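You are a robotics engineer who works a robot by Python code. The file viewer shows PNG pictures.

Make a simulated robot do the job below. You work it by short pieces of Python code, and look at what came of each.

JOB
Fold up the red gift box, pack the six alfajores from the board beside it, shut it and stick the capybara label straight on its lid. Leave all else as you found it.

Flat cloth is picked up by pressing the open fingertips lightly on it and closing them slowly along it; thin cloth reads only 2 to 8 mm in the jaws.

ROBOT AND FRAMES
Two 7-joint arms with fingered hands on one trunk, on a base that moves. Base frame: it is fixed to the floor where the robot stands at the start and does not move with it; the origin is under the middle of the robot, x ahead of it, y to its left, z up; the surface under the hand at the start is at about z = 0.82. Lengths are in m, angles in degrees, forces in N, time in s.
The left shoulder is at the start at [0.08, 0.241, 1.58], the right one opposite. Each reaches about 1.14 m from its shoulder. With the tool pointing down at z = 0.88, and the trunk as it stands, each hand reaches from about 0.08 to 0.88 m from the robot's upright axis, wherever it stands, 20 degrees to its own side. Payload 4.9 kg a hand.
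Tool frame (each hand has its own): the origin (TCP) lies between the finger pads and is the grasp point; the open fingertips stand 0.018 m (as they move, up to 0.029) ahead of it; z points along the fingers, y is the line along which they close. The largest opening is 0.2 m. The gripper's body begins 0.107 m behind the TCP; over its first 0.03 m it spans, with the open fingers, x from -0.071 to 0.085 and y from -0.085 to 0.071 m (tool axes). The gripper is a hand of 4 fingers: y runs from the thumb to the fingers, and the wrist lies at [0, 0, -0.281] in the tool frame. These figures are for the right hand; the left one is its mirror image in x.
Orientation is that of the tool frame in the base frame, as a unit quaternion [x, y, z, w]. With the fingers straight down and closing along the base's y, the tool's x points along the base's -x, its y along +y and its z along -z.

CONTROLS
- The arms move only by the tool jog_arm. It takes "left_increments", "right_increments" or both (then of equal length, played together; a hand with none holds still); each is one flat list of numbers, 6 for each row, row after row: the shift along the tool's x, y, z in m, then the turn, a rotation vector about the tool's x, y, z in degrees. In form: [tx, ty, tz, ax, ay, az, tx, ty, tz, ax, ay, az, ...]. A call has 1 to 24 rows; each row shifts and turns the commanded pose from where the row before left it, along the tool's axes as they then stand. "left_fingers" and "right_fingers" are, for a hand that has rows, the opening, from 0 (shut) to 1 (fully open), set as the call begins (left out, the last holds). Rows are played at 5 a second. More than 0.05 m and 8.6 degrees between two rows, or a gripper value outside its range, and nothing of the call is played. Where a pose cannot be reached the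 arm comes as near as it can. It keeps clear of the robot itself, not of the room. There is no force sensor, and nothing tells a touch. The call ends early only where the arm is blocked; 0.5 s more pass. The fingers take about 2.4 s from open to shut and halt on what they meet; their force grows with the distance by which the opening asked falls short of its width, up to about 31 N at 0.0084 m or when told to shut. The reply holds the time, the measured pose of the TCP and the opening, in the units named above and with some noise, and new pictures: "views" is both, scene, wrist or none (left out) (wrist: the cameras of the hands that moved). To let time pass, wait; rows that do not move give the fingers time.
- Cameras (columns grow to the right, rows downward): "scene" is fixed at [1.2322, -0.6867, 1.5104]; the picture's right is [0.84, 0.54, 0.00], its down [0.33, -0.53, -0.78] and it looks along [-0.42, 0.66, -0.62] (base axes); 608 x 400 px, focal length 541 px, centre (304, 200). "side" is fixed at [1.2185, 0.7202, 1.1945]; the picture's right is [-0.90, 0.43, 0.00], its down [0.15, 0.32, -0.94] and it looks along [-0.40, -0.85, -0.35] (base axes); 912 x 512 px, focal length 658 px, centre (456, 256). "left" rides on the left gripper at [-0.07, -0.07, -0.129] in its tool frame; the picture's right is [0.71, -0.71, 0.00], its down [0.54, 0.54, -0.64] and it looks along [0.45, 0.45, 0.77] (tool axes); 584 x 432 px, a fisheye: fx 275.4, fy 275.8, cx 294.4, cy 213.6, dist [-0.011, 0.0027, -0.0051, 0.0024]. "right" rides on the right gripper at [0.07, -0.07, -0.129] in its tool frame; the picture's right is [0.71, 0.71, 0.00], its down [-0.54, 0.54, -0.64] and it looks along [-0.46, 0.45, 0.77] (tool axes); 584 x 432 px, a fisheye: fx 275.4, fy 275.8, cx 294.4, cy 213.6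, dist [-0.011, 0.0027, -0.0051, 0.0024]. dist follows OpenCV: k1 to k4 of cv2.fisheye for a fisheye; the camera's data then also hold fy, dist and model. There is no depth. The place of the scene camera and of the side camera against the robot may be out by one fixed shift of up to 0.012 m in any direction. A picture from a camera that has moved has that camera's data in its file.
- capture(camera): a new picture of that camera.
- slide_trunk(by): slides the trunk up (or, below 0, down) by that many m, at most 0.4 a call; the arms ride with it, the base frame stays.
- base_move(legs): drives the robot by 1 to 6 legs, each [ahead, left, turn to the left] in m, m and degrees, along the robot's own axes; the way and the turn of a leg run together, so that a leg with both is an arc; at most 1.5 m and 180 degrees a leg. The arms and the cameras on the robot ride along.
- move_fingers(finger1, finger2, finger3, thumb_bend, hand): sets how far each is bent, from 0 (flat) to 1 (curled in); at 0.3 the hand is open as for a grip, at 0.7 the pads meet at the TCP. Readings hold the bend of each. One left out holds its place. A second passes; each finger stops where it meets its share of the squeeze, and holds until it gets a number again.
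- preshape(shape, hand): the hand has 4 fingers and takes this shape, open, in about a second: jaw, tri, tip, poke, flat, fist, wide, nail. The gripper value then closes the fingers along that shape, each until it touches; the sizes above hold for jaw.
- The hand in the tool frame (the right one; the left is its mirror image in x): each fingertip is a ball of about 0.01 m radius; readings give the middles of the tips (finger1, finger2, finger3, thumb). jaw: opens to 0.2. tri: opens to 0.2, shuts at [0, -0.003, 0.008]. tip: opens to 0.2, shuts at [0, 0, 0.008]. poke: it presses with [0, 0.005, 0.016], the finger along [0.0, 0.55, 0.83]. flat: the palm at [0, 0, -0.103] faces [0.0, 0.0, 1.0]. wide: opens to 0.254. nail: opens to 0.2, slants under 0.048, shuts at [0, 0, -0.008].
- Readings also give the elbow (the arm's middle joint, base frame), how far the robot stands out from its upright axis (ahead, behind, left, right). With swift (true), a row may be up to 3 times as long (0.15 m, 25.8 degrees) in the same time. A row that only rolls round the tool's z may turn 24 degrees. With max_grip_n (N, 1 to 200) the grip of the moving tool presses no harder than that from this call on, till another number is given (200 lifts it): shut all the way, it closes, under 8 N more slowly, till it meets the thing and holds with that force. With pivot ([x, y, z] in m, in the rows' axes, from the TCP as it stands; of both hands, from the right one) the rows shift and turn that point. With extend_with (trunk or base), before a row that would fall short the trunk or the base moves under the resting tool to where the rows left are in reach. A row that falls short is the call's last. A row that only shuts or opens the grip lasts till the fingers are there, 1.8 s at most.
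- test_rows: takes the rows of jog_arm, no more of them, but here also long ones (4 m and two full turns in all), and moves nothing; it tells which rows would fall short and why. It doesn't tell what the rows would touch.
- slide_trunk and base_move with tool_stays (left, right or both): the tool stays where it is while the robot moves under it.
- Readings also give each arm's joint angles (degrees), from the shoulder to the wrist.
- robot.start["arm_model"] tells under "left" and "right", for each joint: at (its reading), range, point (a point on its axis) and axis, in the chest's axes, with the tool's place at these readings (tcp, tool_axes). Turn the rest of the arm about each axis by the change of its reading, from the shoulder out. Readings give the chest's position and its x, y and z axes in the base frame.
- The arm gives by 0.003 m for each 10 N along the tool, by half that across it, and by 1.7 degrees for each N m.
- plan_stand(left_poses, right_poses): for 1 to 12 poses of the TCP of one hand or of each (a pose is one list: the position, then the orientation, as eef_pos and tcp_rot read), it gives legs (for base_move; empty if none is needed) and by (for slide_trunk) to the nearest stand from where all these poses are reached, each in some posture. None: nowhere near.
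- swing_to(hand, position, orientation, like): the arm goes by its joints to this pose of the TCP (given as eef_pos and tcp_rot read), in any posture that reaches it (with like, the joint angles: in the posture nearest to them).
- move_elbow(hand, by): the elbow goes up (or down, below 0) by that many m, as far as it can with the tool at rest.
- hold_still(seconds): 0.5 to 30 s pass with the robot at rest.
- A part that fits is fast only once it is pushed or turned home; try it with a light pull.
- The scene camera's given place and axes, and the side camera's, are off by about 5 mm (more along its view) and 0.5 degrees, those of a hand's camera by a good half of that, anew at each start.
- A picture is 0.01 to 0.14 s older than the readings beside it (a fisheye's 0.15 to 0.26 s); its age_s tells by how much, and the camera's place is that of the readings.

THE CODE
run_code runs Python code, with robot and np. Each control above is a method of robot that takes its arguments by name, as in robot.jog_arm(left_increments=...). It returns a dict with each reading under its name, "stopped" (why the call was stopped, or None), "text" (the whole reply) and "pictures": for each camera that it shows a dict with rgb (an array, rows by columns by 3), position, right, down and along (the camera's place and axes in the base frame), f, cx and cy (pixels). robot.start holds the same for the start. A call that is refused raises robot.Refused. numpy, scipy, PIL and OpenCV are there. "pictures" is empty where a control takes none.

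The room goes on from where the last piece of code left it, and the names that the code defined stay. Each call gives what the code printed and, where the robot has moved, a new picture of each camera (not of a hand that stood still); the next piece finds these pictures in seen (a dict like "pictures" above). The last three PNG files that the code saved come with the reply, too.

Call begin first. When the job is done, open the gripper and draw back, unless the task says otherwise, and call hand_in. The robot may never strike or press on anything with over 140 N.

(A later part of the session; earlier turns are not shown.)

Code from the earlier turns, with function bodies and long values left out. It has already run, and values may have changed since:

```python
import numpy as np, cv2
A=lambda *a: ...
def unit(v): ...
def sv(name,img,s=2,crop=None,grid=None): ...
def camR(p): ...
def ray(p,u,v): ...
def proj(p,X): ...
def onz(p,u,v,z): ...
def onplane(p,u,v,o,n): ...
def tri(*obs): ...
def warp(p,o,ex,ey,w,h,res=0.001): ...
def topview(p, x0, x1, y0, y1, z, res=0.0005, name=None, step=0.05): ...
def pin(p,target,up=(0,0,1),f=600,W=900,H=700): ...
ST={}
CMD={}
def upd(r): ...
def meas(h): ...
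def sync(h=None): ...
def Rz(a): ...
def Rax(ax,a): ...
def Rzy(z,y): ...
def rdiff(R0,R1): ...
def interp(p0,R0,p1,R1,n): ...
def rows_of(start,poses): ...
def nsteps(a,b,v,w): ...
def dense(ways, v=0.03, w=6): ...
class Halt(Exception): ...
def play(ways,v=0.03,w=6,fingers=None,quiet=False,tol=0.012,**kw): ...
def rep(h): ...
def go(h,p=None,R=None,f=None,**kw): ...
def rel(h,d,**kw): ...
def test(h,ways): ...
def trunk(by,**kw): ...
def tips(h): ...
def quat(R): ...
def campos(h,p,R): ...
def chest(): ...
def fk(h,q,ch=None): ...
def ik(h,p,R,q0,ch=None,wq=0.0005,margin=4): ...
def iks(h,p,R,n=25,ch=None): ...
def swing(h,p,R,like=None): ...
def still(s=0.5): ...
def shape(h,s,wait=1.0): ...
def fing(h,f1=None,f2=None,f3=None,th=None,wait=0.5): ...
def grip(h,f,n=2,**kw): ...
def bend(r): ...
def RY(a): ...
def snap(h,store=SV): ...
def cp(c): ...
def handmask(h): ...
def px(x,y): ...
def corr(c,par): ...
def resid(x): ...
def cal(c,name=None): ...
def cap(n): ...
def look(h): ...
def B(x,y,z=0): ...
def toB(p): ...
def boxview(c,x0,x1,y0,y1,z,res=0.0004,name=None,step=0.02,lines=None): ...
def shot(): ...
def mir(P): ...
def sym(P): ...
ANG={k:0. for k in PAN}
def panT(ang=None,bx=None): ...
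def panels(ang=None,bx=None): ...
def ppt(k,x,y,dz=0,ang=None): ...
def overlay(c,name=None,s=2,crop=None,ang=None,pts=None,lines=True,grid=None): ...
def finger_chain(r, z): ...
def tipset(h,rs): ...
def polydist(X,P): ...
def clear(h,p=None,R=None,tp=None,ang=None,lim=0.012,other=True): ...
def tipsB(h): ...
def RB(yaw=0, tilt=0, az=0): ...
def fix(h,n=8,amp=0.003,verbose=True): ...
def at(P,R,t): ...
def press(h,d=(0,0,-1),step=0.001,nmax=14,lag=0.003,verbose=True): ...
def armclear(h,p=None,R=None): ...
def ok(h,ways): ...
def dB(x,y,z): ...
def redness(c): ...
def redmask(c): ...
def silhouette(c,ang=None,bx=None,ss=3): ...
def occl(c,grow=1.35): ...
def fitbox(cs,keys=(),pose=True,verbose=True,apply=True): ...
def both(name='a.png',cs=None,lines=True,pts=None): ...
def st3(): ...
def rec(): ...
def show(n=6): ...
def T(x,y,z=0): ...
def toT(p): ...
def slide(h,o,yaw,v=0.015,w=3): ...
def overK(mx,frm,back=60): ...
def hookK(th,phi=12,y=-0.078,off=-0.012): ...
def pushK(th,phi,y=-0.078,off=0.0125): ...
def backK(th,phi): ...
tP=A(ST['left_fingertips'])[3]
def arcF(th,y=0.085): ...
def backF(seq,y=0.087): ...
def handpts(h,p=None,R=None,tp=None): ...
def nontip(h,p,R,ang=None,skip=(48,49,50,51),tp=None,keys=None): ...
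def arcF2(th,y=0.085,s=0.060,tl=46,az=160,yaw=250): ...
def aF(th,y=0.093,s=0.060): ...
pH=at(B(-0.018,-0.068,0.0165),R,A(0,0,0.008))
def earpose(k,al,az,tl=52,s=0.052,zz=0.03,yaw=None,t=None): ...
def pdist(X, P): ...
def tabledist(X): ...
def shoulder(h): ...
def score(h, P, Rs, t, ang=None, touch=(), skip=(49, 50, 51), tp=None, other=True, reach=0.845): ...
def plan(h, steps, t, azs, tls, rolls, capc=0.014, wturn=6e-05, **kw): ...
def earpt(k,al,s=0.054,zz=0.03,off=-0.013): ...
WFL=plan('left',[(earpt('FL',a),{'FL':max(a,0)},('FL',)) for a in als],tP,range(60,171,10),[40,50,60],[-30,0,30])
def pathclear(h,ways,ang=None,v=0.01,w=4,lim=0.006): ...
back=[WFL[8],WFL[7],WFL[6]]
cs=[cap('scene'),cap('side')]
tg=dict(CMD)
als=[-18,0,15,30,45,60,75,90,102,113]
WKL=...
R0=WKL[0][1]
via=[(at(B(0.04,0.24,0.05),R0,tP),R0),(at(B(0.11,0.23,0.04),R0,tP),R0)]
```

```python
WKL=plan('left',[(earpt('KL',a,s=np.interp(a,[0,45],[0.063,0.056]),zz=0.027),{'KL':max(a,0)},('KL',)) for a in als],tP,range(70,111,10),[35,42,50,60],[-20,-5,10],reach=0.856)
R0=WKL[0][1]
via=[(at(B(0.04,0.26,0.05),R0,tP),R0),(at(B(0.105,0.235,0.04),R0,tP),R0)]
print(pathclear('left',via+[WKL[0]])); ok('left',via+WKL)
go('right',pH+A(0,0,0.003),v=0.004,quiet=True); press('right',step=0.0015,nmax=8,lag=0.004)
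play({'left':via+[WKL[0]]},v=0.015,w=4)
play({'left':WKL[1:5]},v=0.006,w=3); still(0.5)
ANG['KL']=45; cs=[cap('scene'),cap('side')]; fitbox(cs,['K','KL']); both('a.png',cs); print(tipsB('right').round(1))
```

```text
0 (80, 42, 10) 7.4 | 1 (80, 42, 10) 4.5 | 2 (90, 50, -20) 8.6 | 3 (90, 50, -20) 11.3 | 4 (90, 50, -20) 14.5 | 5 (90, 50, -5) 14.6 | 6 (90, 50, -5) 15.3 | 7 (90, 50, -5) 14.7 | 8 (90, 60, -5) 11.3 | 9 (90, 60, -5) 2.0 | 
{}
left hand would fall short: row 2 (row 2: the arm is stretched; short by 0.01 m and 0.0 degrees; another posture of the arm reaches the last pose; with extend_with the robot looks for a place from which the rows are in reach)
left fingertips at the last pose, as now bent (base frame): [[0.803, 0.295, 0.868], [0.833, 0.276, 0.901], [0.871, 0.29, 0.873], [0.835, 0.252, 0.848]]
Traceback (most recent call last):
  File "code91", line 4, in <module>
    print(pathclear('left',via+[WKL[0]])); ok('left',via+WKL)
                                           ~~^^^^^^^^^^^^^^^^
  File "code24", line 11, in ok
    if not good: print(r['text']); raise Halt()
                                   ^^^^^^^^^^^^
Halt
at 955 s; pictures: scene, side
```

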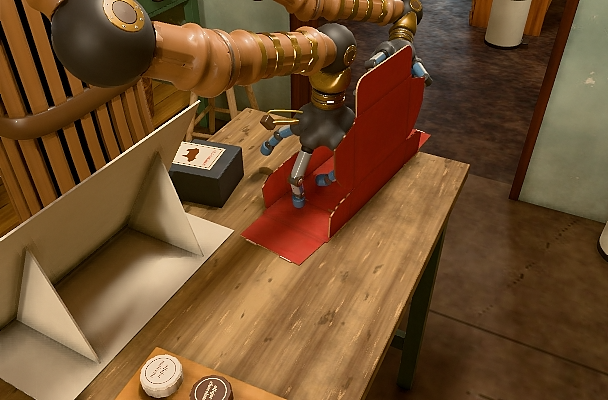

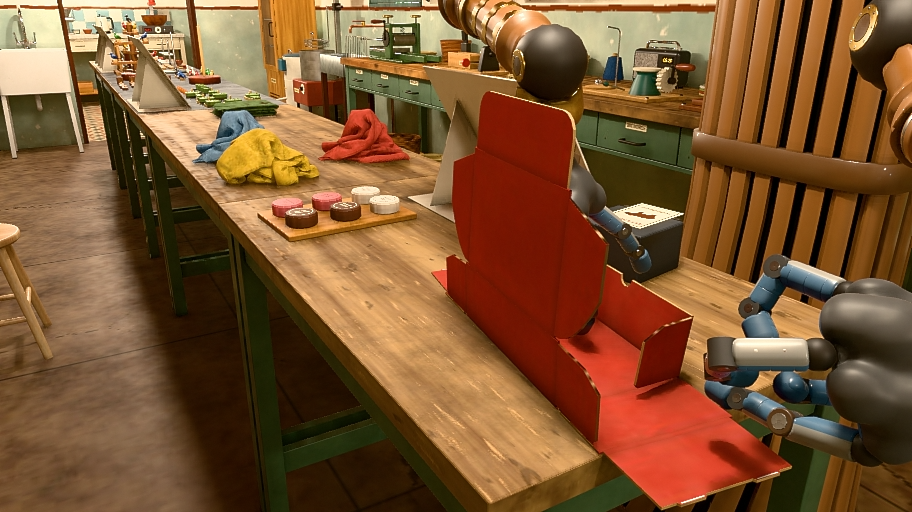

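```python
R1=RB(95+90+0,45,95)
via=[(at(B(0.04,0.235,0.05),R1,tP),R1),(at(B(0.103,0.222,0.04),R1,tP),R1),(at(B(0.106,0.19,0.033),R0,tP),R0)]
print(pathclear('left',via+[WKL[0]])); ok('left',via+WKL)
go('right',pH+A(0,0,0.003),v=0.004,quiet=True); press('right',step=0.0015,nmax=8,lag=0.004)
play({'left':via+[WKL[0]]},v=0.015,w=4)
play({'left':WKL[1:5]},v=0.006,w=3); still(0.5)
ANG['KL']=45; cs=[cap('scene'),cap('side')]; fitbox(cs,['K','KL']); both('a.png',cs); print(tipsB('right').round(1))
```

```text
{}
right lags [1.2 1.1 1.6 4.4 5.2] tips [[-155.8, -69.6, 42.4], [-18.8, 1.5, 17.1], [-21.7, -70.2, 27.6], [-18.3, -141.7, 16.7]]
left t 966.6 p [0.9269 0.3192 0.852 ] err mm [-1.3  1.3  0.4] rot 0.3 gap 0.0 q [9.6, 37.2, 30.4, 33.5, 8.9, -99.3, -129.5]
left t 970.8 p [0.8624 0.3157 0.8539] err mm [-2.1  0.5  1.6] rot 0.4 gap 0.0 q [7.2, 25.4, 35.8, 50.4, 20.0, -108.4, -154.2]
fit cost 10864->1442 shift mm [-16.5  -7. ] o [0.7947 0.1426 0.817 ] yaw 4.60 {'K': np.float64(92.0), 'KL': np.float64(45.0)}
[[-146.   -41.6   41.4]
 [  -6.2   15.9   16.8]
 [ -13.2  -59.6   28.6]
 [ -19.1 -128.8   15. ]]
at 971 s; pictures: scene, right, left, side, a.png
```

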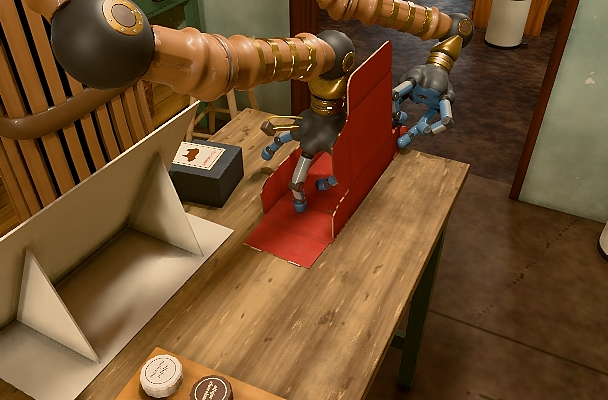

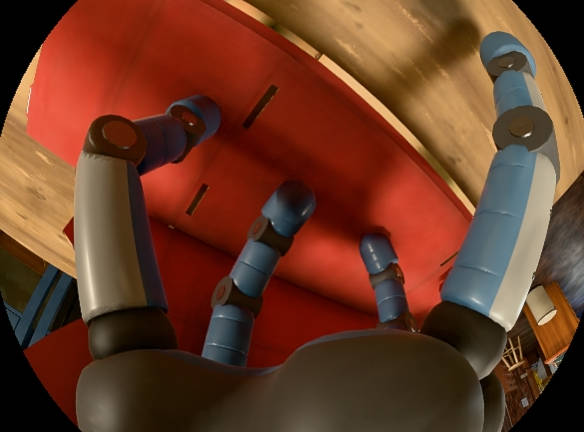

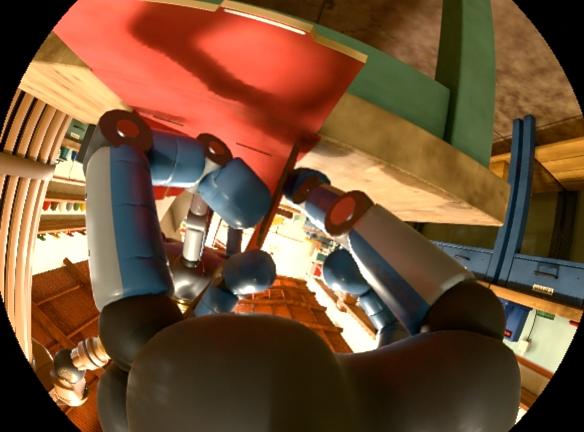

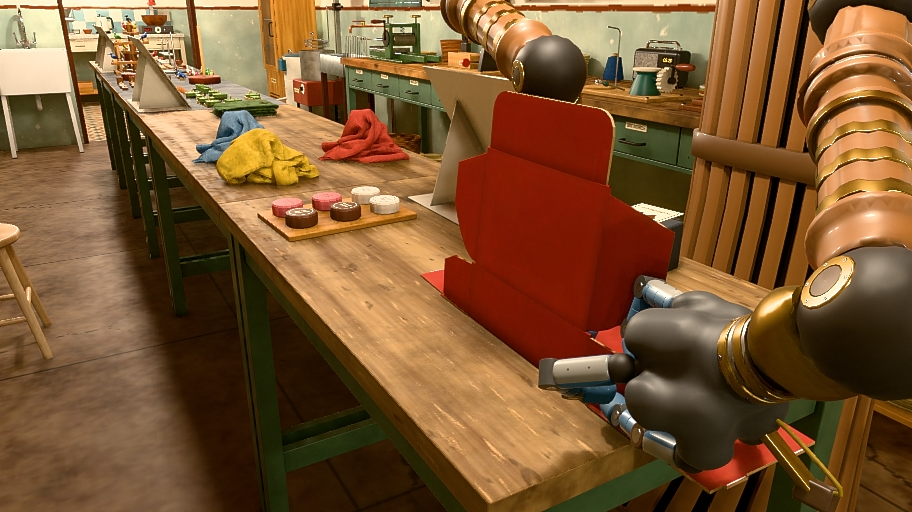

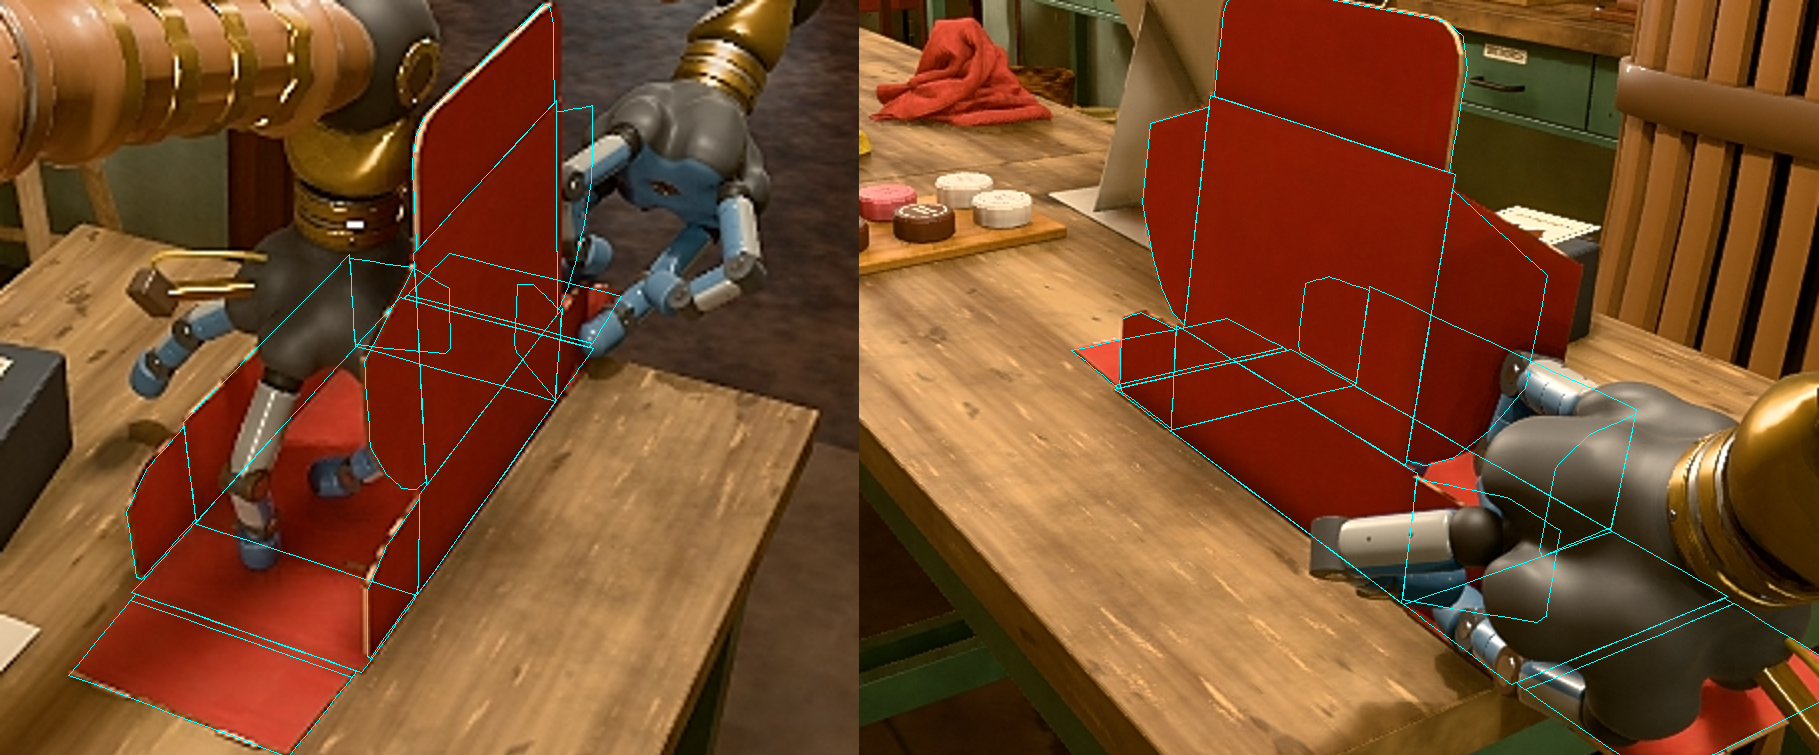

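```python
ANG['KL']=10; ANG['DL']=25
cs=[cap('scene'),cap('side')]; fitbox(cs,['K','lid','DL','KL']); print(clear('left'), tipsB('left').round(1))
rel('left',dB(0.025,0.012,0),v=0.006); rel('left',dB(0.0,0.04,0.0),v=0.01); still(1.0)
ANG['DL']=8;ANG['KL']=3;ANG['K']=88
cs=[cap('scene'),cap('side')]; fitbox(cs,['K','lid','DL','KL','F']); both('a.png',cs); print(tipsB('right').round(1)); rep('right')
```

```text
fit cost 1268->1011 shift mm [0.5 0.5] o [0.7952 0.1431 0.817 ] yaw 4.30 {'K': np.float64(92.5), 'lid': np.float64(2.25), 'DL': np.float64(32.0), 'KL': np.float64(10.0)}
{'KL': (2.7, 51), 'DL': (-1.4, 18)} [[ 52.9 207.2  52.3]
 [ 70.2 177.8  86.2]
 [115.4 185.5  70.3]
 [ 79.1 160.8  31.6]]
left t 973.4 p [0.8864 0.3305 0.852 ] err mm [-2.1  1.4 -0.3] rot 0.0 gap 0.0 q [11.4, 30.7, 34.1, 41.5, 17.0, -104.9, -156.0]
left t 974.8 p [0.8855 0.3686 0.8519] err mm [-0.  -0.4 -0.4] rot 0.1 gap 0.0 q [18.5, 35.5, 32.0, 32.3, 13.5, -102.6, -159.6]
fit cost 4220->908 shift mm [0.  1.5] o [0.7952 0.1446 0.817 ] yaw 4.15 {'K': np.float64(92.0), 'lid': np.float64(2.25), 'DL': np.float64(12.0), 'KL': np.float64(1.0), 'F': np.float64(85.5)}
[[-146.3  -44.5   42. ]
 [  -7.2   14.1   16.7]
 [ -12.9  -60.8   27.9]
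 [ -17.4 -123.6   16.2]]
right t 975.8 p [0.7901 0.0827 0.8418] err mm [0.9 1.6 4.8] rot 0.4 gap 0.1392 q [20.6, 44.2, -105.6, 84.0, 47.0, -74.5, -5.7]
at 976 s; pictures: scene, right, left, side, a.png
```

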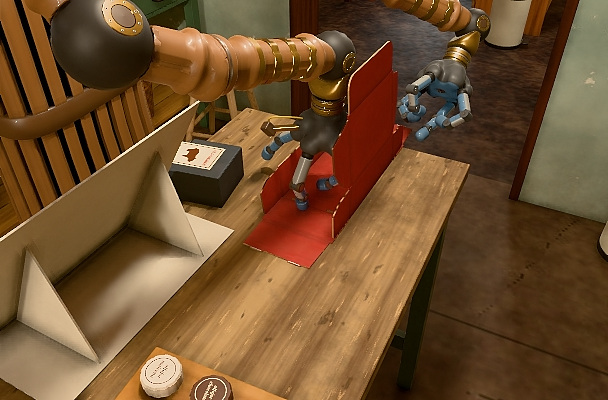

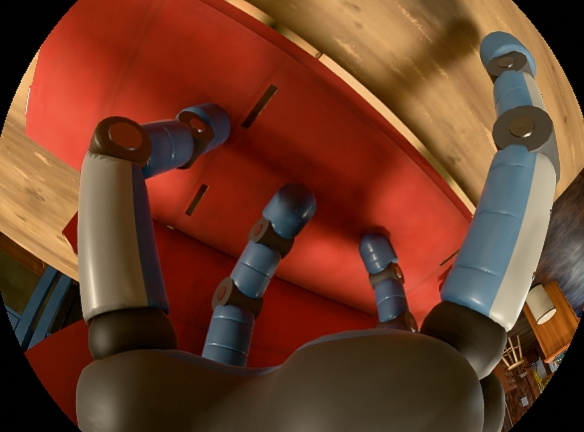

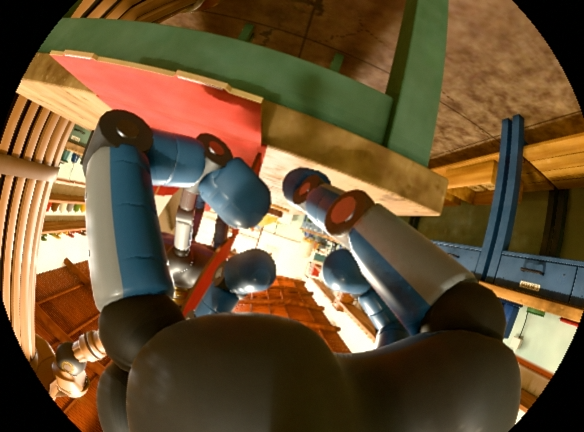

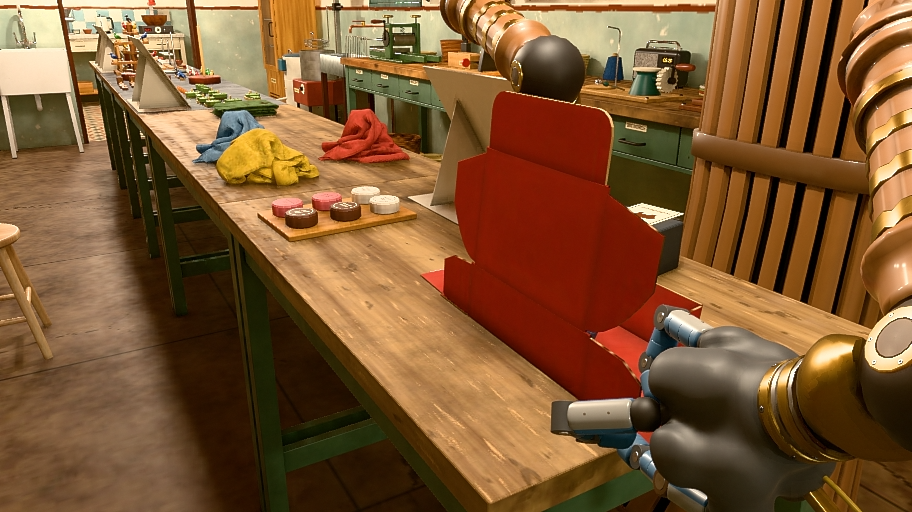

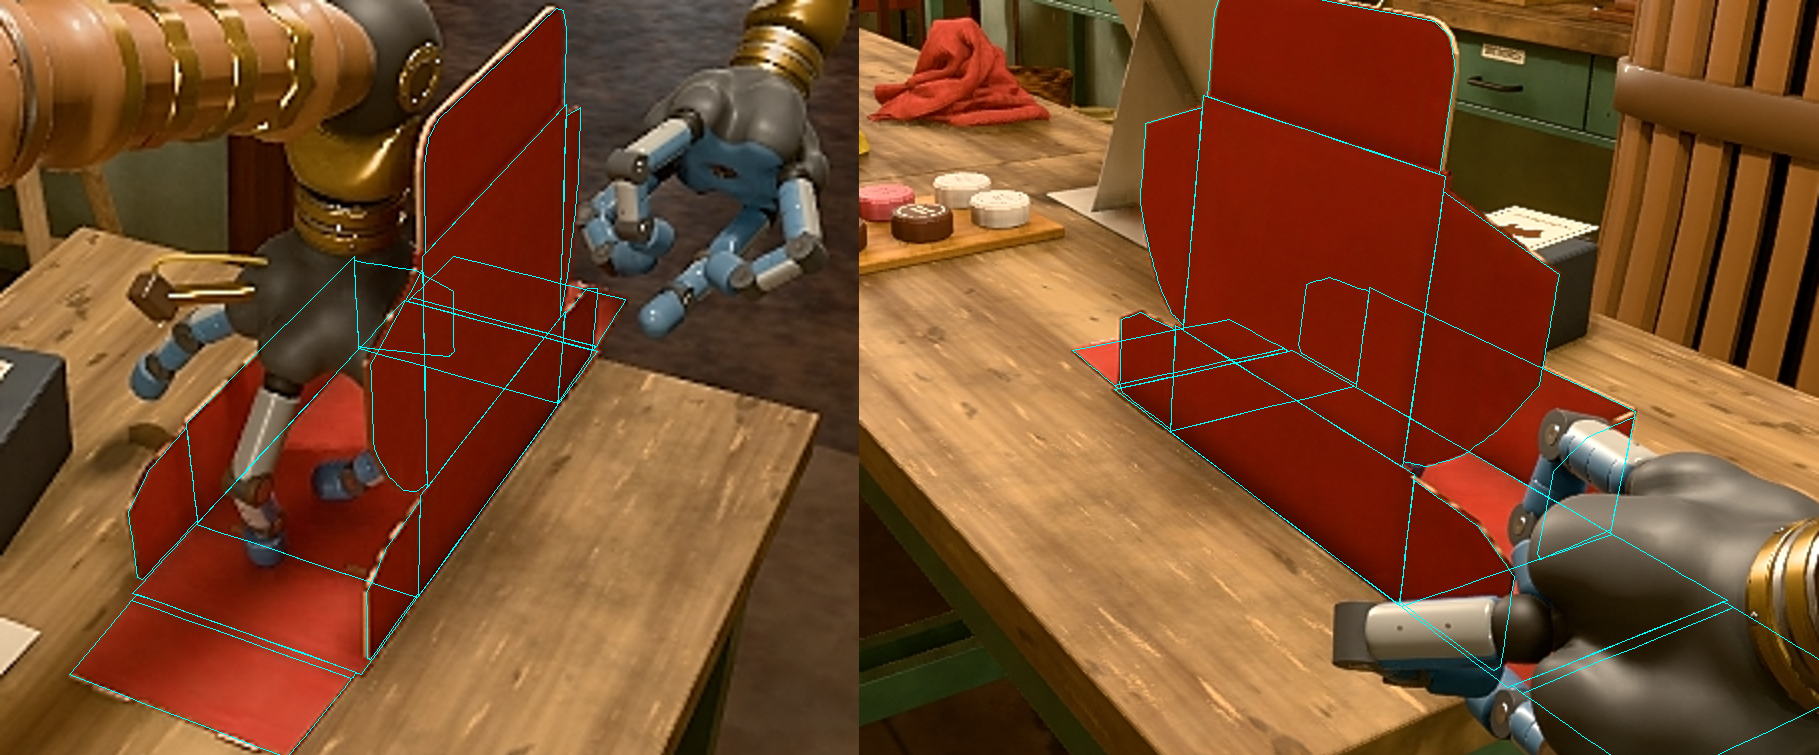

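```python
p,R=meas('right'); print(clear('right'))
go('right',p+A(0,0,0.010),v=0.005,tol=0.02,quiet=True); still(0.5)
fing('right',f2=bend(0.085),th=bend(0.085),wait=0.5)
R=RB(0,0,0); pH=at(B(-0.016,-0.022,0.0165),R,A(0,0,0.008))
print(clear('right',pH+A(0,0,0.01),R),clear('right',pH,R,ang={'KL':115}))
go('right',pH+A(0,0,0.010),R,v=0.01,w=2); still(0.5)
cs=[cap('scene'),cap('side')]; fitbox(cs,['K','lid','DL','F'])
oth=handpts('right',pH,R)
als=[-15,0,15,30,45,60,75,90,102,113]
WKL=plan('left',[(earpt('KL',a,s=np.interp(a,[0,45],[0.062,0.056]),zz=0.024),{'KL':max(a,0)},('KL',)) for a in als],tP,range(70,121,10),[42,50,58,66],[-35,-20,-5,10,25,40,55],reach=0.845,other=oth,capc=0.018)
test('left',WKL)
for (p,R),a in zip(WKL,als): print(a,clear('left',p,R,ang={'KL':max(a,0)},lim=0.018,other=oth))
```

```text
{'base': (3.3, 25), 'R': (3.2, 51), 'lid': (-2.0, 56), 'T': (0.7, 63), 'table': (4.7, 51)}
{'lid': (9.5, 56)} {'base': (2.8, 51), 'R': (4.7, 51), 'lid': (10.3, 56), 'table': (4.3, 51)}
right t 979.7 p [0.7791 0.1226 0.8517] err mm [-1.7  1.1  0.2] rot 0.2 gap 0.1491 q [13.5, 45.6, -104.4, 83.2, 45.7, -75.0, -6.8]
fit cost 1069->752 shift mm [ 1.  -0.5] o [0.7962 0.1441 0.817 ] yaw 4.15 {'K': np.float64(91.5), 'lid': np.float64(2.75), 'DL': np.float64(11.0), 'F': np.float64(84.5)}
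0 (80, 50, -5) 15.2 | 1 (80, 42, -35) 9.2 | 2 (80, 42, -35) 11.6 | 3 (80, 42, -35) 11.2 | 4 (80, 42, -20) 11.0 | 5 (90, 42, -20) 10.7 | 6 (100, 42, -20) 10.5 | 7 (100, 50, -20) 9.7 | 8 (100, 50, -20) 7.6 | 9 (90, 58, -5) 1.7 | 
every row is in reach
left fingertips at the last pose, as now bent (base frame): [[0.769, 0.287, 0.863], [0.801, 0.27, 0.895], [0.836, 0.29, 0.868], [0.805, 0.249, 0.842]]
-15 {'KL': (16.9, 51), 'table': (14.4, 48)}
0 {'KL': (1.1, 51), 'L': (16.3, 51), 'Li': (17.9, 9), 'DL': (11.5, 18), 'table': (15.0, 51)}
15 {'KL': (1.2, 51), 'L': (13.1, 51), 'Lr': (16.6, 50), 'Li': (17.5, 9), 'table': (14.6, 51)}
30 {'KL': (1.3, 51), 'L': (12.7, 51), 'Lr': (16.0, 48), 'Li': (16.9, 48), 'table': (14.2, 51)}
45 {'KL': (1.4, 51), 'L': (12.5, 51), 'Lr': (15.8, 48), 'Li': (17.9, 48), 'table': (14.0, 51)}
60 {'KL': (1.5, 51), 'L': (12.2, 51), 'DL': (17.8, 53), 'table': (13.7, 51), 'hand': 47.8}
75 {'FL': (16.8, 22), 'KL': (1.5, 51), 'L': (12.0, 51), 'DL': (14.7, 53), 'table': (13.5, 51), 'hand': 31.4}
90 {'base': (14.6, 51), 'FL': (14.3, 22), 'KL': (1.7, 51), 'L': (11.2, 48), 'table': (12.7, 48), 'hand': 24.1}
102 {'base': (11.7, 51), 'K': (14.7, 35), 'FL': (11.1, 25), 'KL': (1.8, 51), 'L': (11.1, 48), 'DL': (12.4, 35), 'table': (12.6, 48), 'hand': 12.6}
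113 {'base': (9.8, 48), 'K': (6.0, 35), 'FL': (3.2, 9), 'KL': (1.9, 51), 'L': (7.7, 48), 'Li': (12.9, 64), 'DL': (8.4, 53), 'table': (9.2, 48), 'hand': 19.4}
at 980 s; pictures: scene, right, side
```

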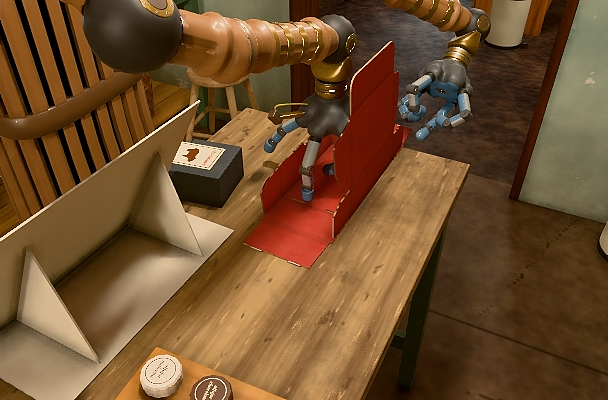

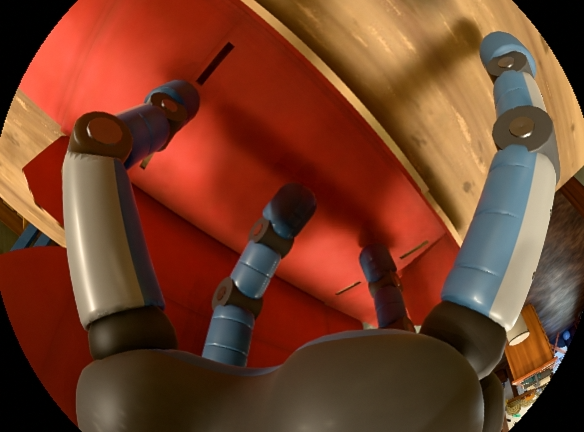

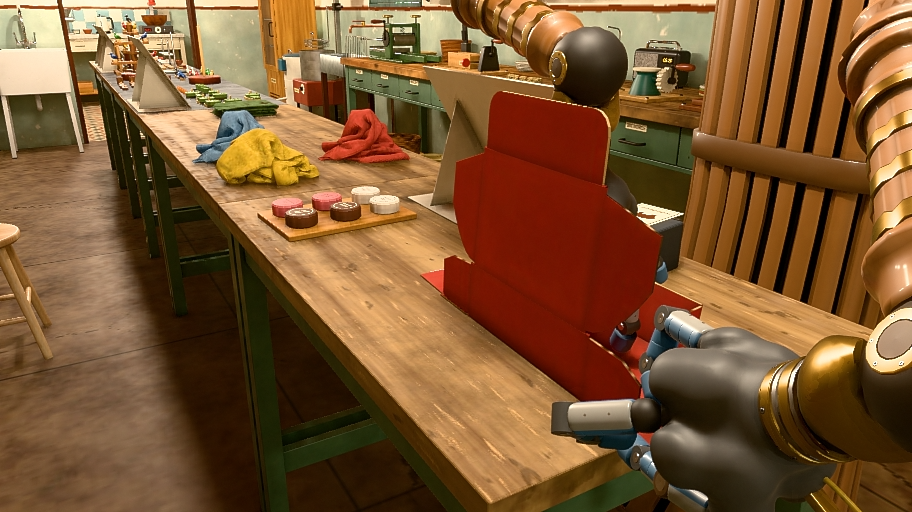

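```python
R0=WKL[0][1]
via=[(at(B(0.106,0.205,0.035),R0,tP),R0)]
print(pathclear('left',via+[WKL[0]],lim=0.008)); ok('left',via+WKL)
go('right',pH+A(0,0,0.003),v=0.004,quiet=True); press('right',step=0.0015,nmax=8,lag=0.006)
play({'left':via+[WKL[0]]},v=0.012,w=4,quiet=True)
play({'left':WKL[1:4]},v=0.004,w=3); still(0.5)
ANG['KL']=28; cs=[cap('scene'),cap('side')]; fitbox(cs,['K','KL','DL']); both('a.png',cs); print(tipsB('right').round(1))
```

```text
{}
right lags [1.7 1.5 1.3 2.5 5.3 6.8] tips [[-153.5, -20.2, 34.9], [-15.6, 66.6, 17.0], [-18.6, -20.3, 28.2], [-14.9, -100.1, 15.8]]
left t 994.0 p [0.84   0.3205 0.8479] err mm [ 0.  -2.6 -0.9] rot 0.2 gap 0.0 q [4.7, 19.0, 31.2, 62.2, 20.7, -108.0, -167.2]
fit cost 2575->1146 shift mm [-0.5 -1. ] o [0.7957 0.1431 0.817 ] yaw 4.30 {'K': np.float64(94.0), 'KL': np.float64(28.0), 'DL': np.float64(11.5)}
[[-153.3  -18.5   34.6]
 [ -15.4   62.5   17.6]
 [ -18.4  -19.    27.9]
 [ -15.3  -89.6   16.8]]
at 995 s; pictures: scene, right, left, side, a.png
```

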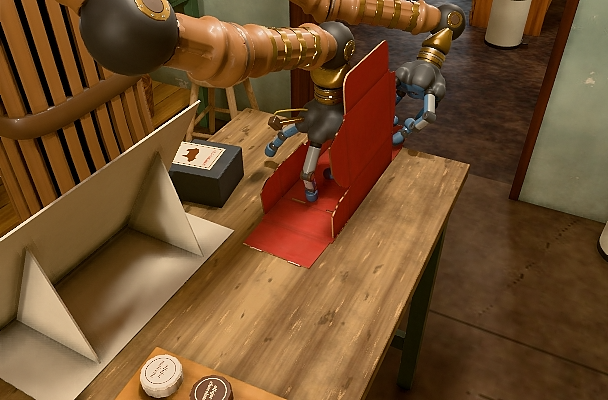

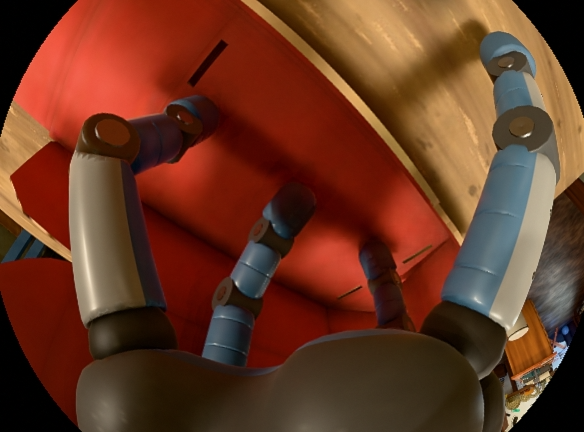

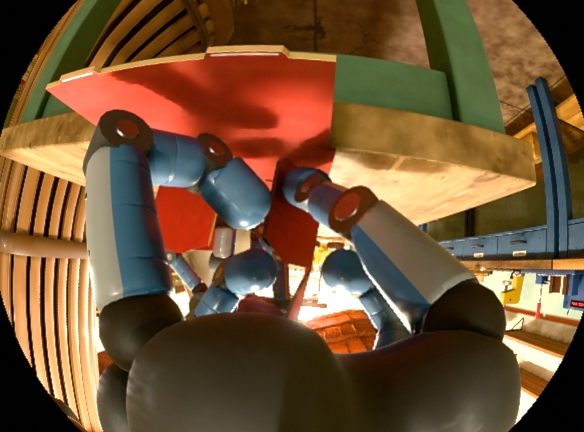

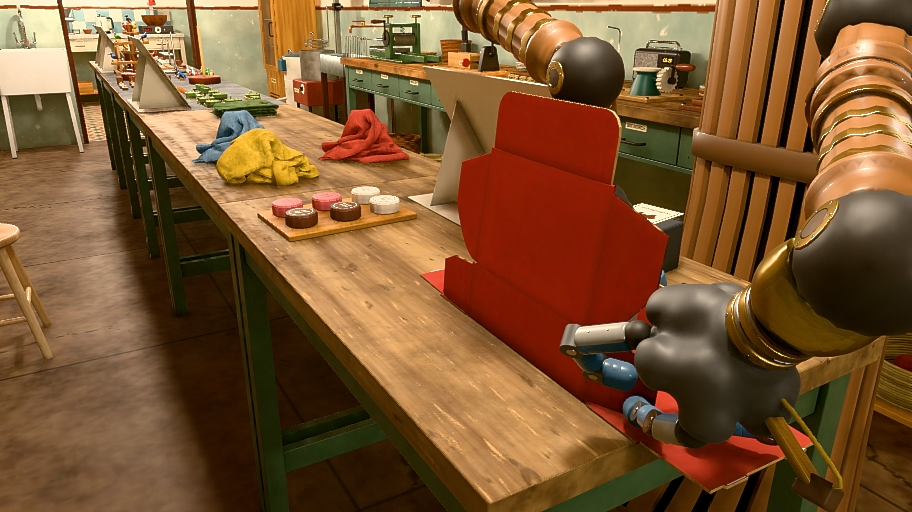

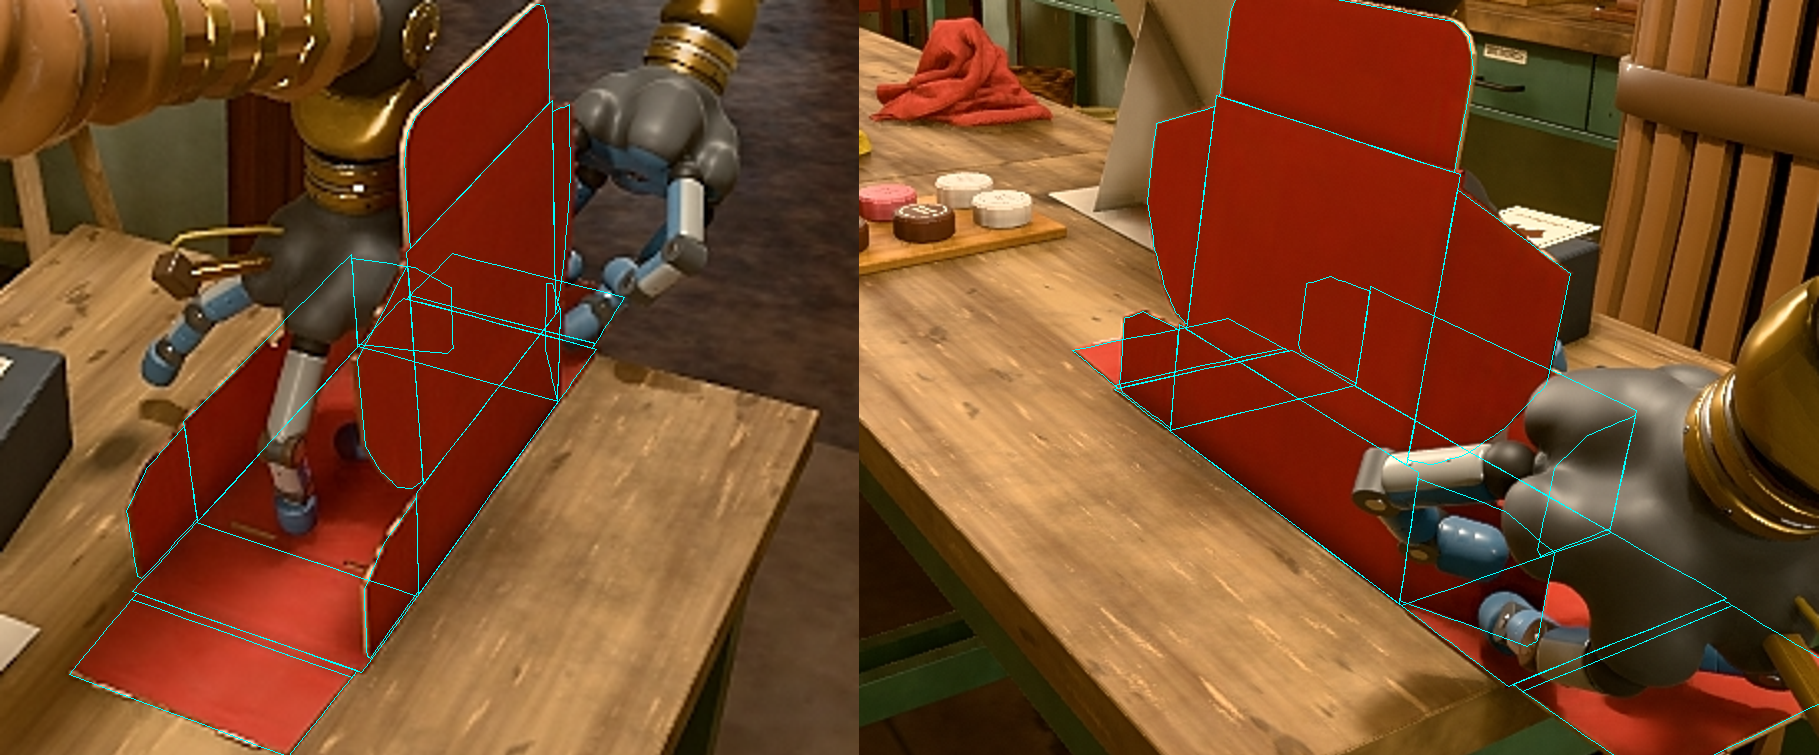

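```python
ok('left',WKL[4:]); play({'left':WKL[4:]},v=0.005,w=3); still(1.0)
ANG['KL']=112; c=cap('right'); overlay(c,'b.png',2)
play({'left':[WKL[8],WKL[7]]},v=0.008,w=3,quiet=True); rel('left',dB(0.0,0.05,0.01),v=0.012); still(1.0)
ANG['KL']=82; ANG['K']=90; cs=[cap('scene'),cap('side')]; fitbox(cs,['K','lid','KL','DL','F','FL']); both('a.png',cs); print(clear('left')); c=cap('left'); overlay(c,'c.png',2)
```

```text
left t 999.8 p [0.8038 0.2546 0.8463] err mm [-1.4 -0.7  0.1] rot 0.3 gap 0.0 q [-0.6, 12.1, 38.0, 62.6, 38.4, -108.4, -130.8]
left t 1004.1 p [0.7988 0.3284 0.8568] err mm [-0.4  1.3 -0.3] rot 0.3 gap 0.0 q [2.0, 8.7, 39.2, 72.9, 37.5, -106.0, -139.2]
fit cost 1068->1026 shift mm [0.  0.5] o [0.7957 0.1436 0.817 ] yaw 4.30 {'K': np.float64(89.5), 'lid': np.float64(3.75), 'KL': np.float64(82.0), 'DL': np.float64(10.0), 'F': np.float64(85.0), 'FL': np.float64(81.0)}
{}
at 1005 s; pictures: scene, left, side, b.png, a.png, c.png
```

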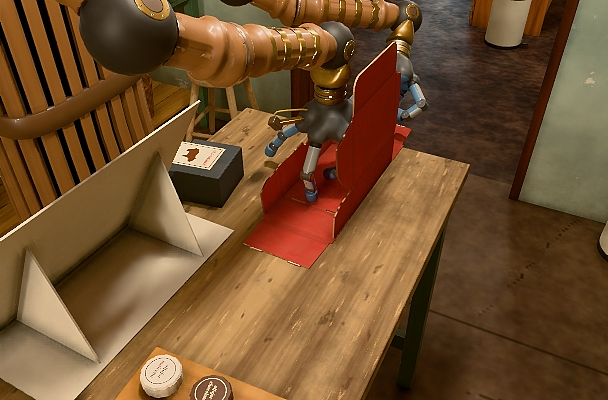

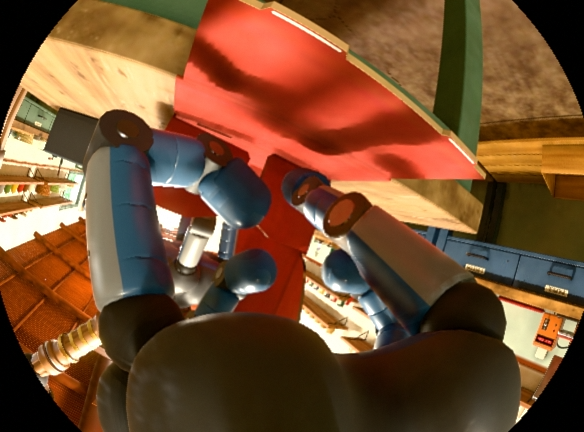

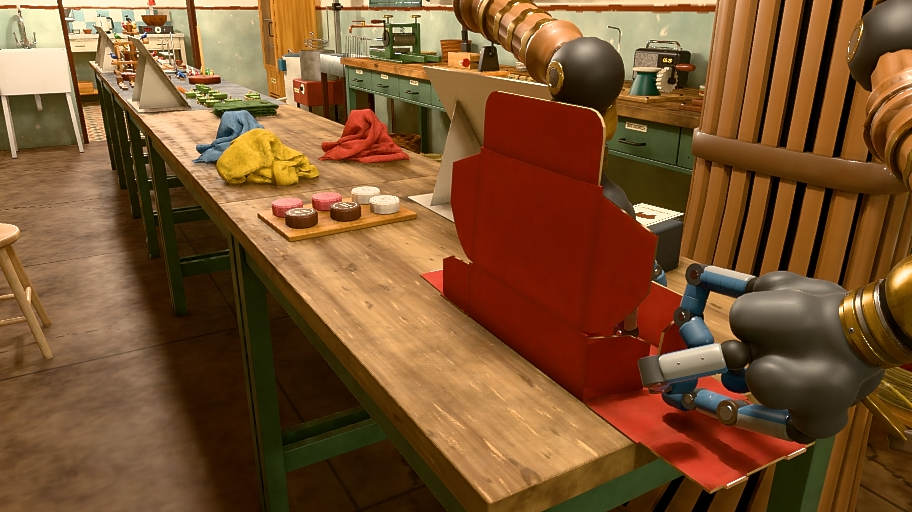

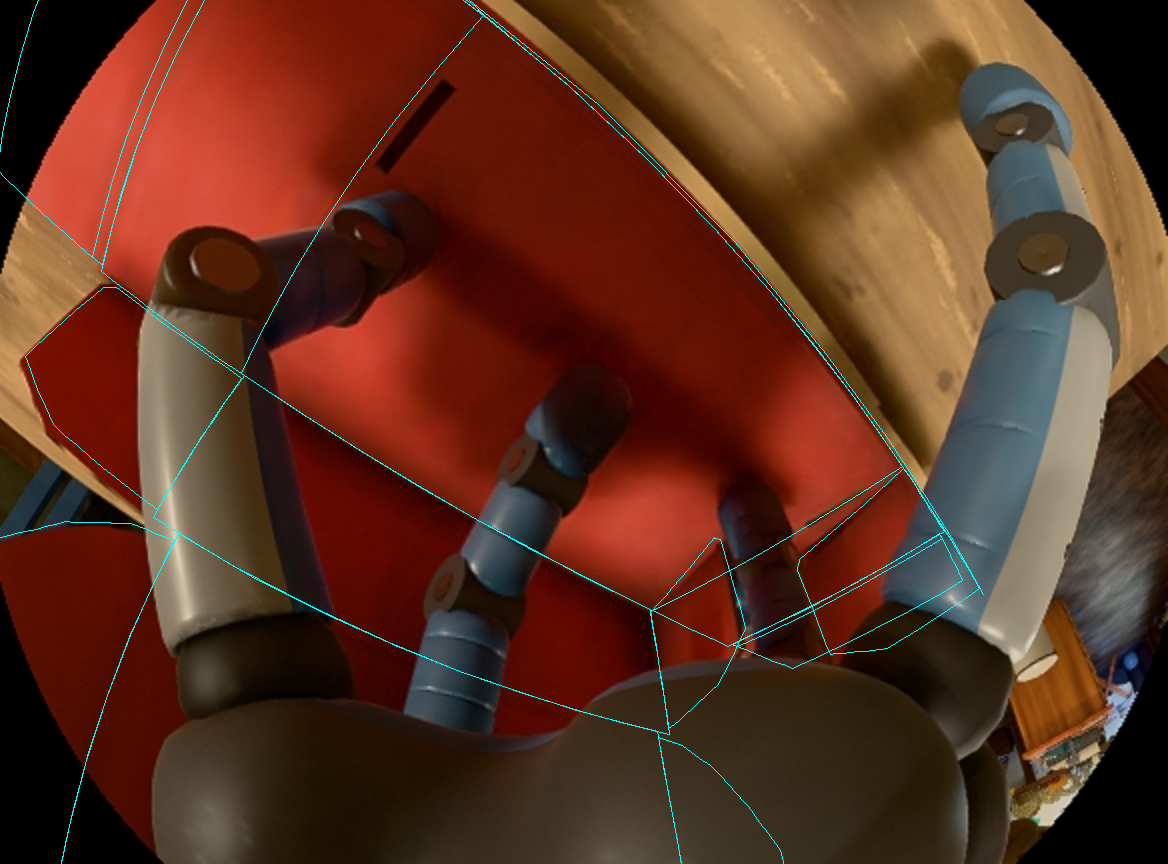

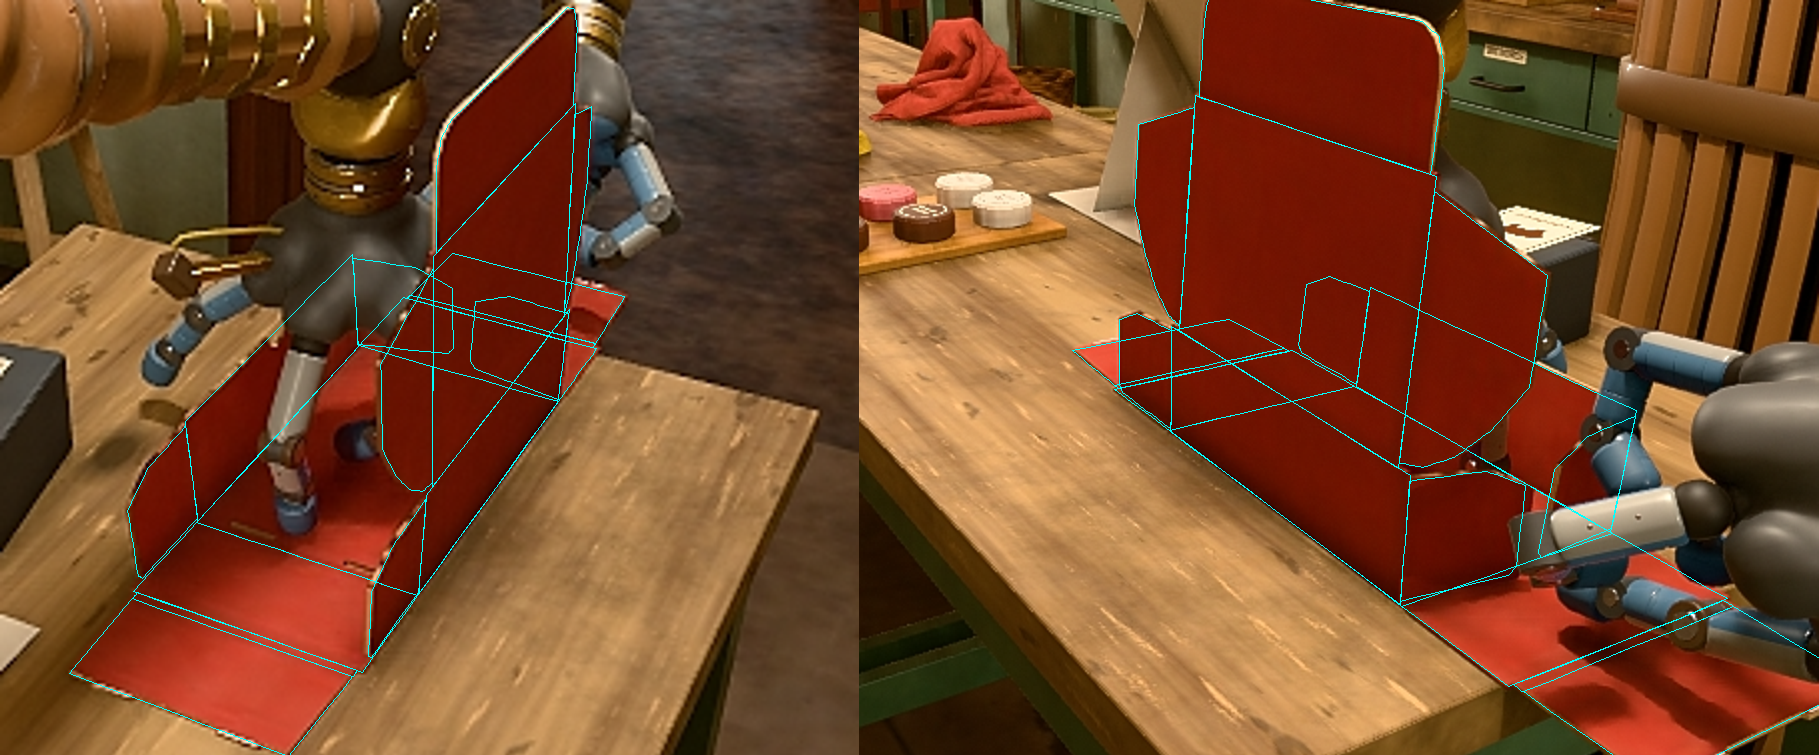

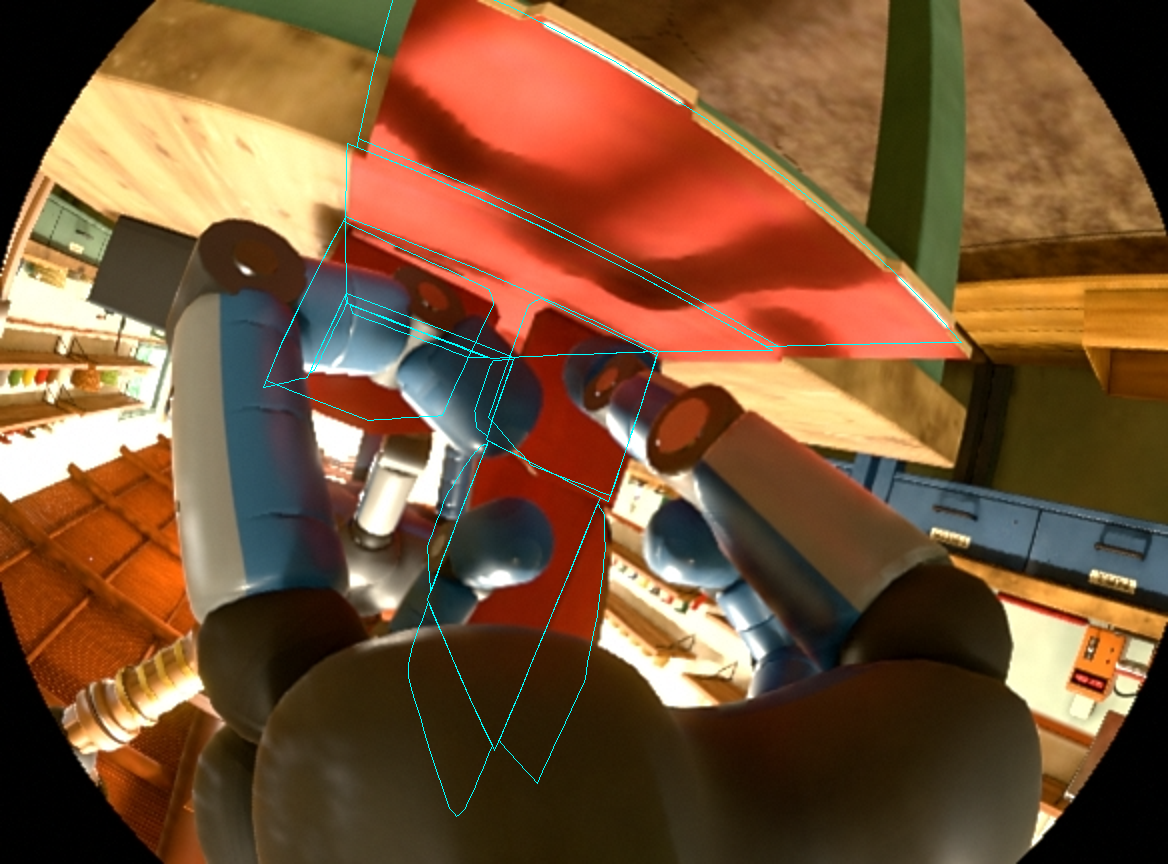

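```python
Ps=ppt('KL',0.1415,0.113+0.040,0)+A(0,0,0.0135); print(toB(Ps))
Pt=Ps+dB(0,-0.006,0)
hp=A(0,0,0.012)
for lid in [3.75]:
    WS=plan('left',[(Pt+dB(0,0.04,0.012),{'lid':lid},('KL',)),(Pt+hp,{'lid':lid},('KL',)),(Pt,{'lid':lid},('KL',))],tP,range(100,171,10),[45,52,58],[-20,0,20],other=False,skip=(47,48,49,50,51),capc=0.016,wturn=0.0002)
print(clear('left',*WS[2],lim=0.016,other=False)); test('left',WS)
print(pathclear('left',[(CMD['left'][0]+dB(0,0.02,0.05),CMD['left'][1])]+WS[:2]))
```

```text
[0.0355 0.1186 0.0823]
0 (160, 58, -20) 16.0 | 1 (160, 58, -20) 14.4 | 2 (160, 58, -20) 13.0 | 
{'F': (14.5, 5), 'FL': (14.9, 44), 'KL': (3.9, 50)}
every row is in reach
left fingertips at the last pose, as now bent (base frame): [[0.77, 0.24, 0.914], [0.797, 0.253, 0.951], [0.798, 0.298, 0.933], [0.822, 0.258, 0.899]]
{'hand': (-6.3, 25, 26)}
at 1005 s; pictures: scene, side
```

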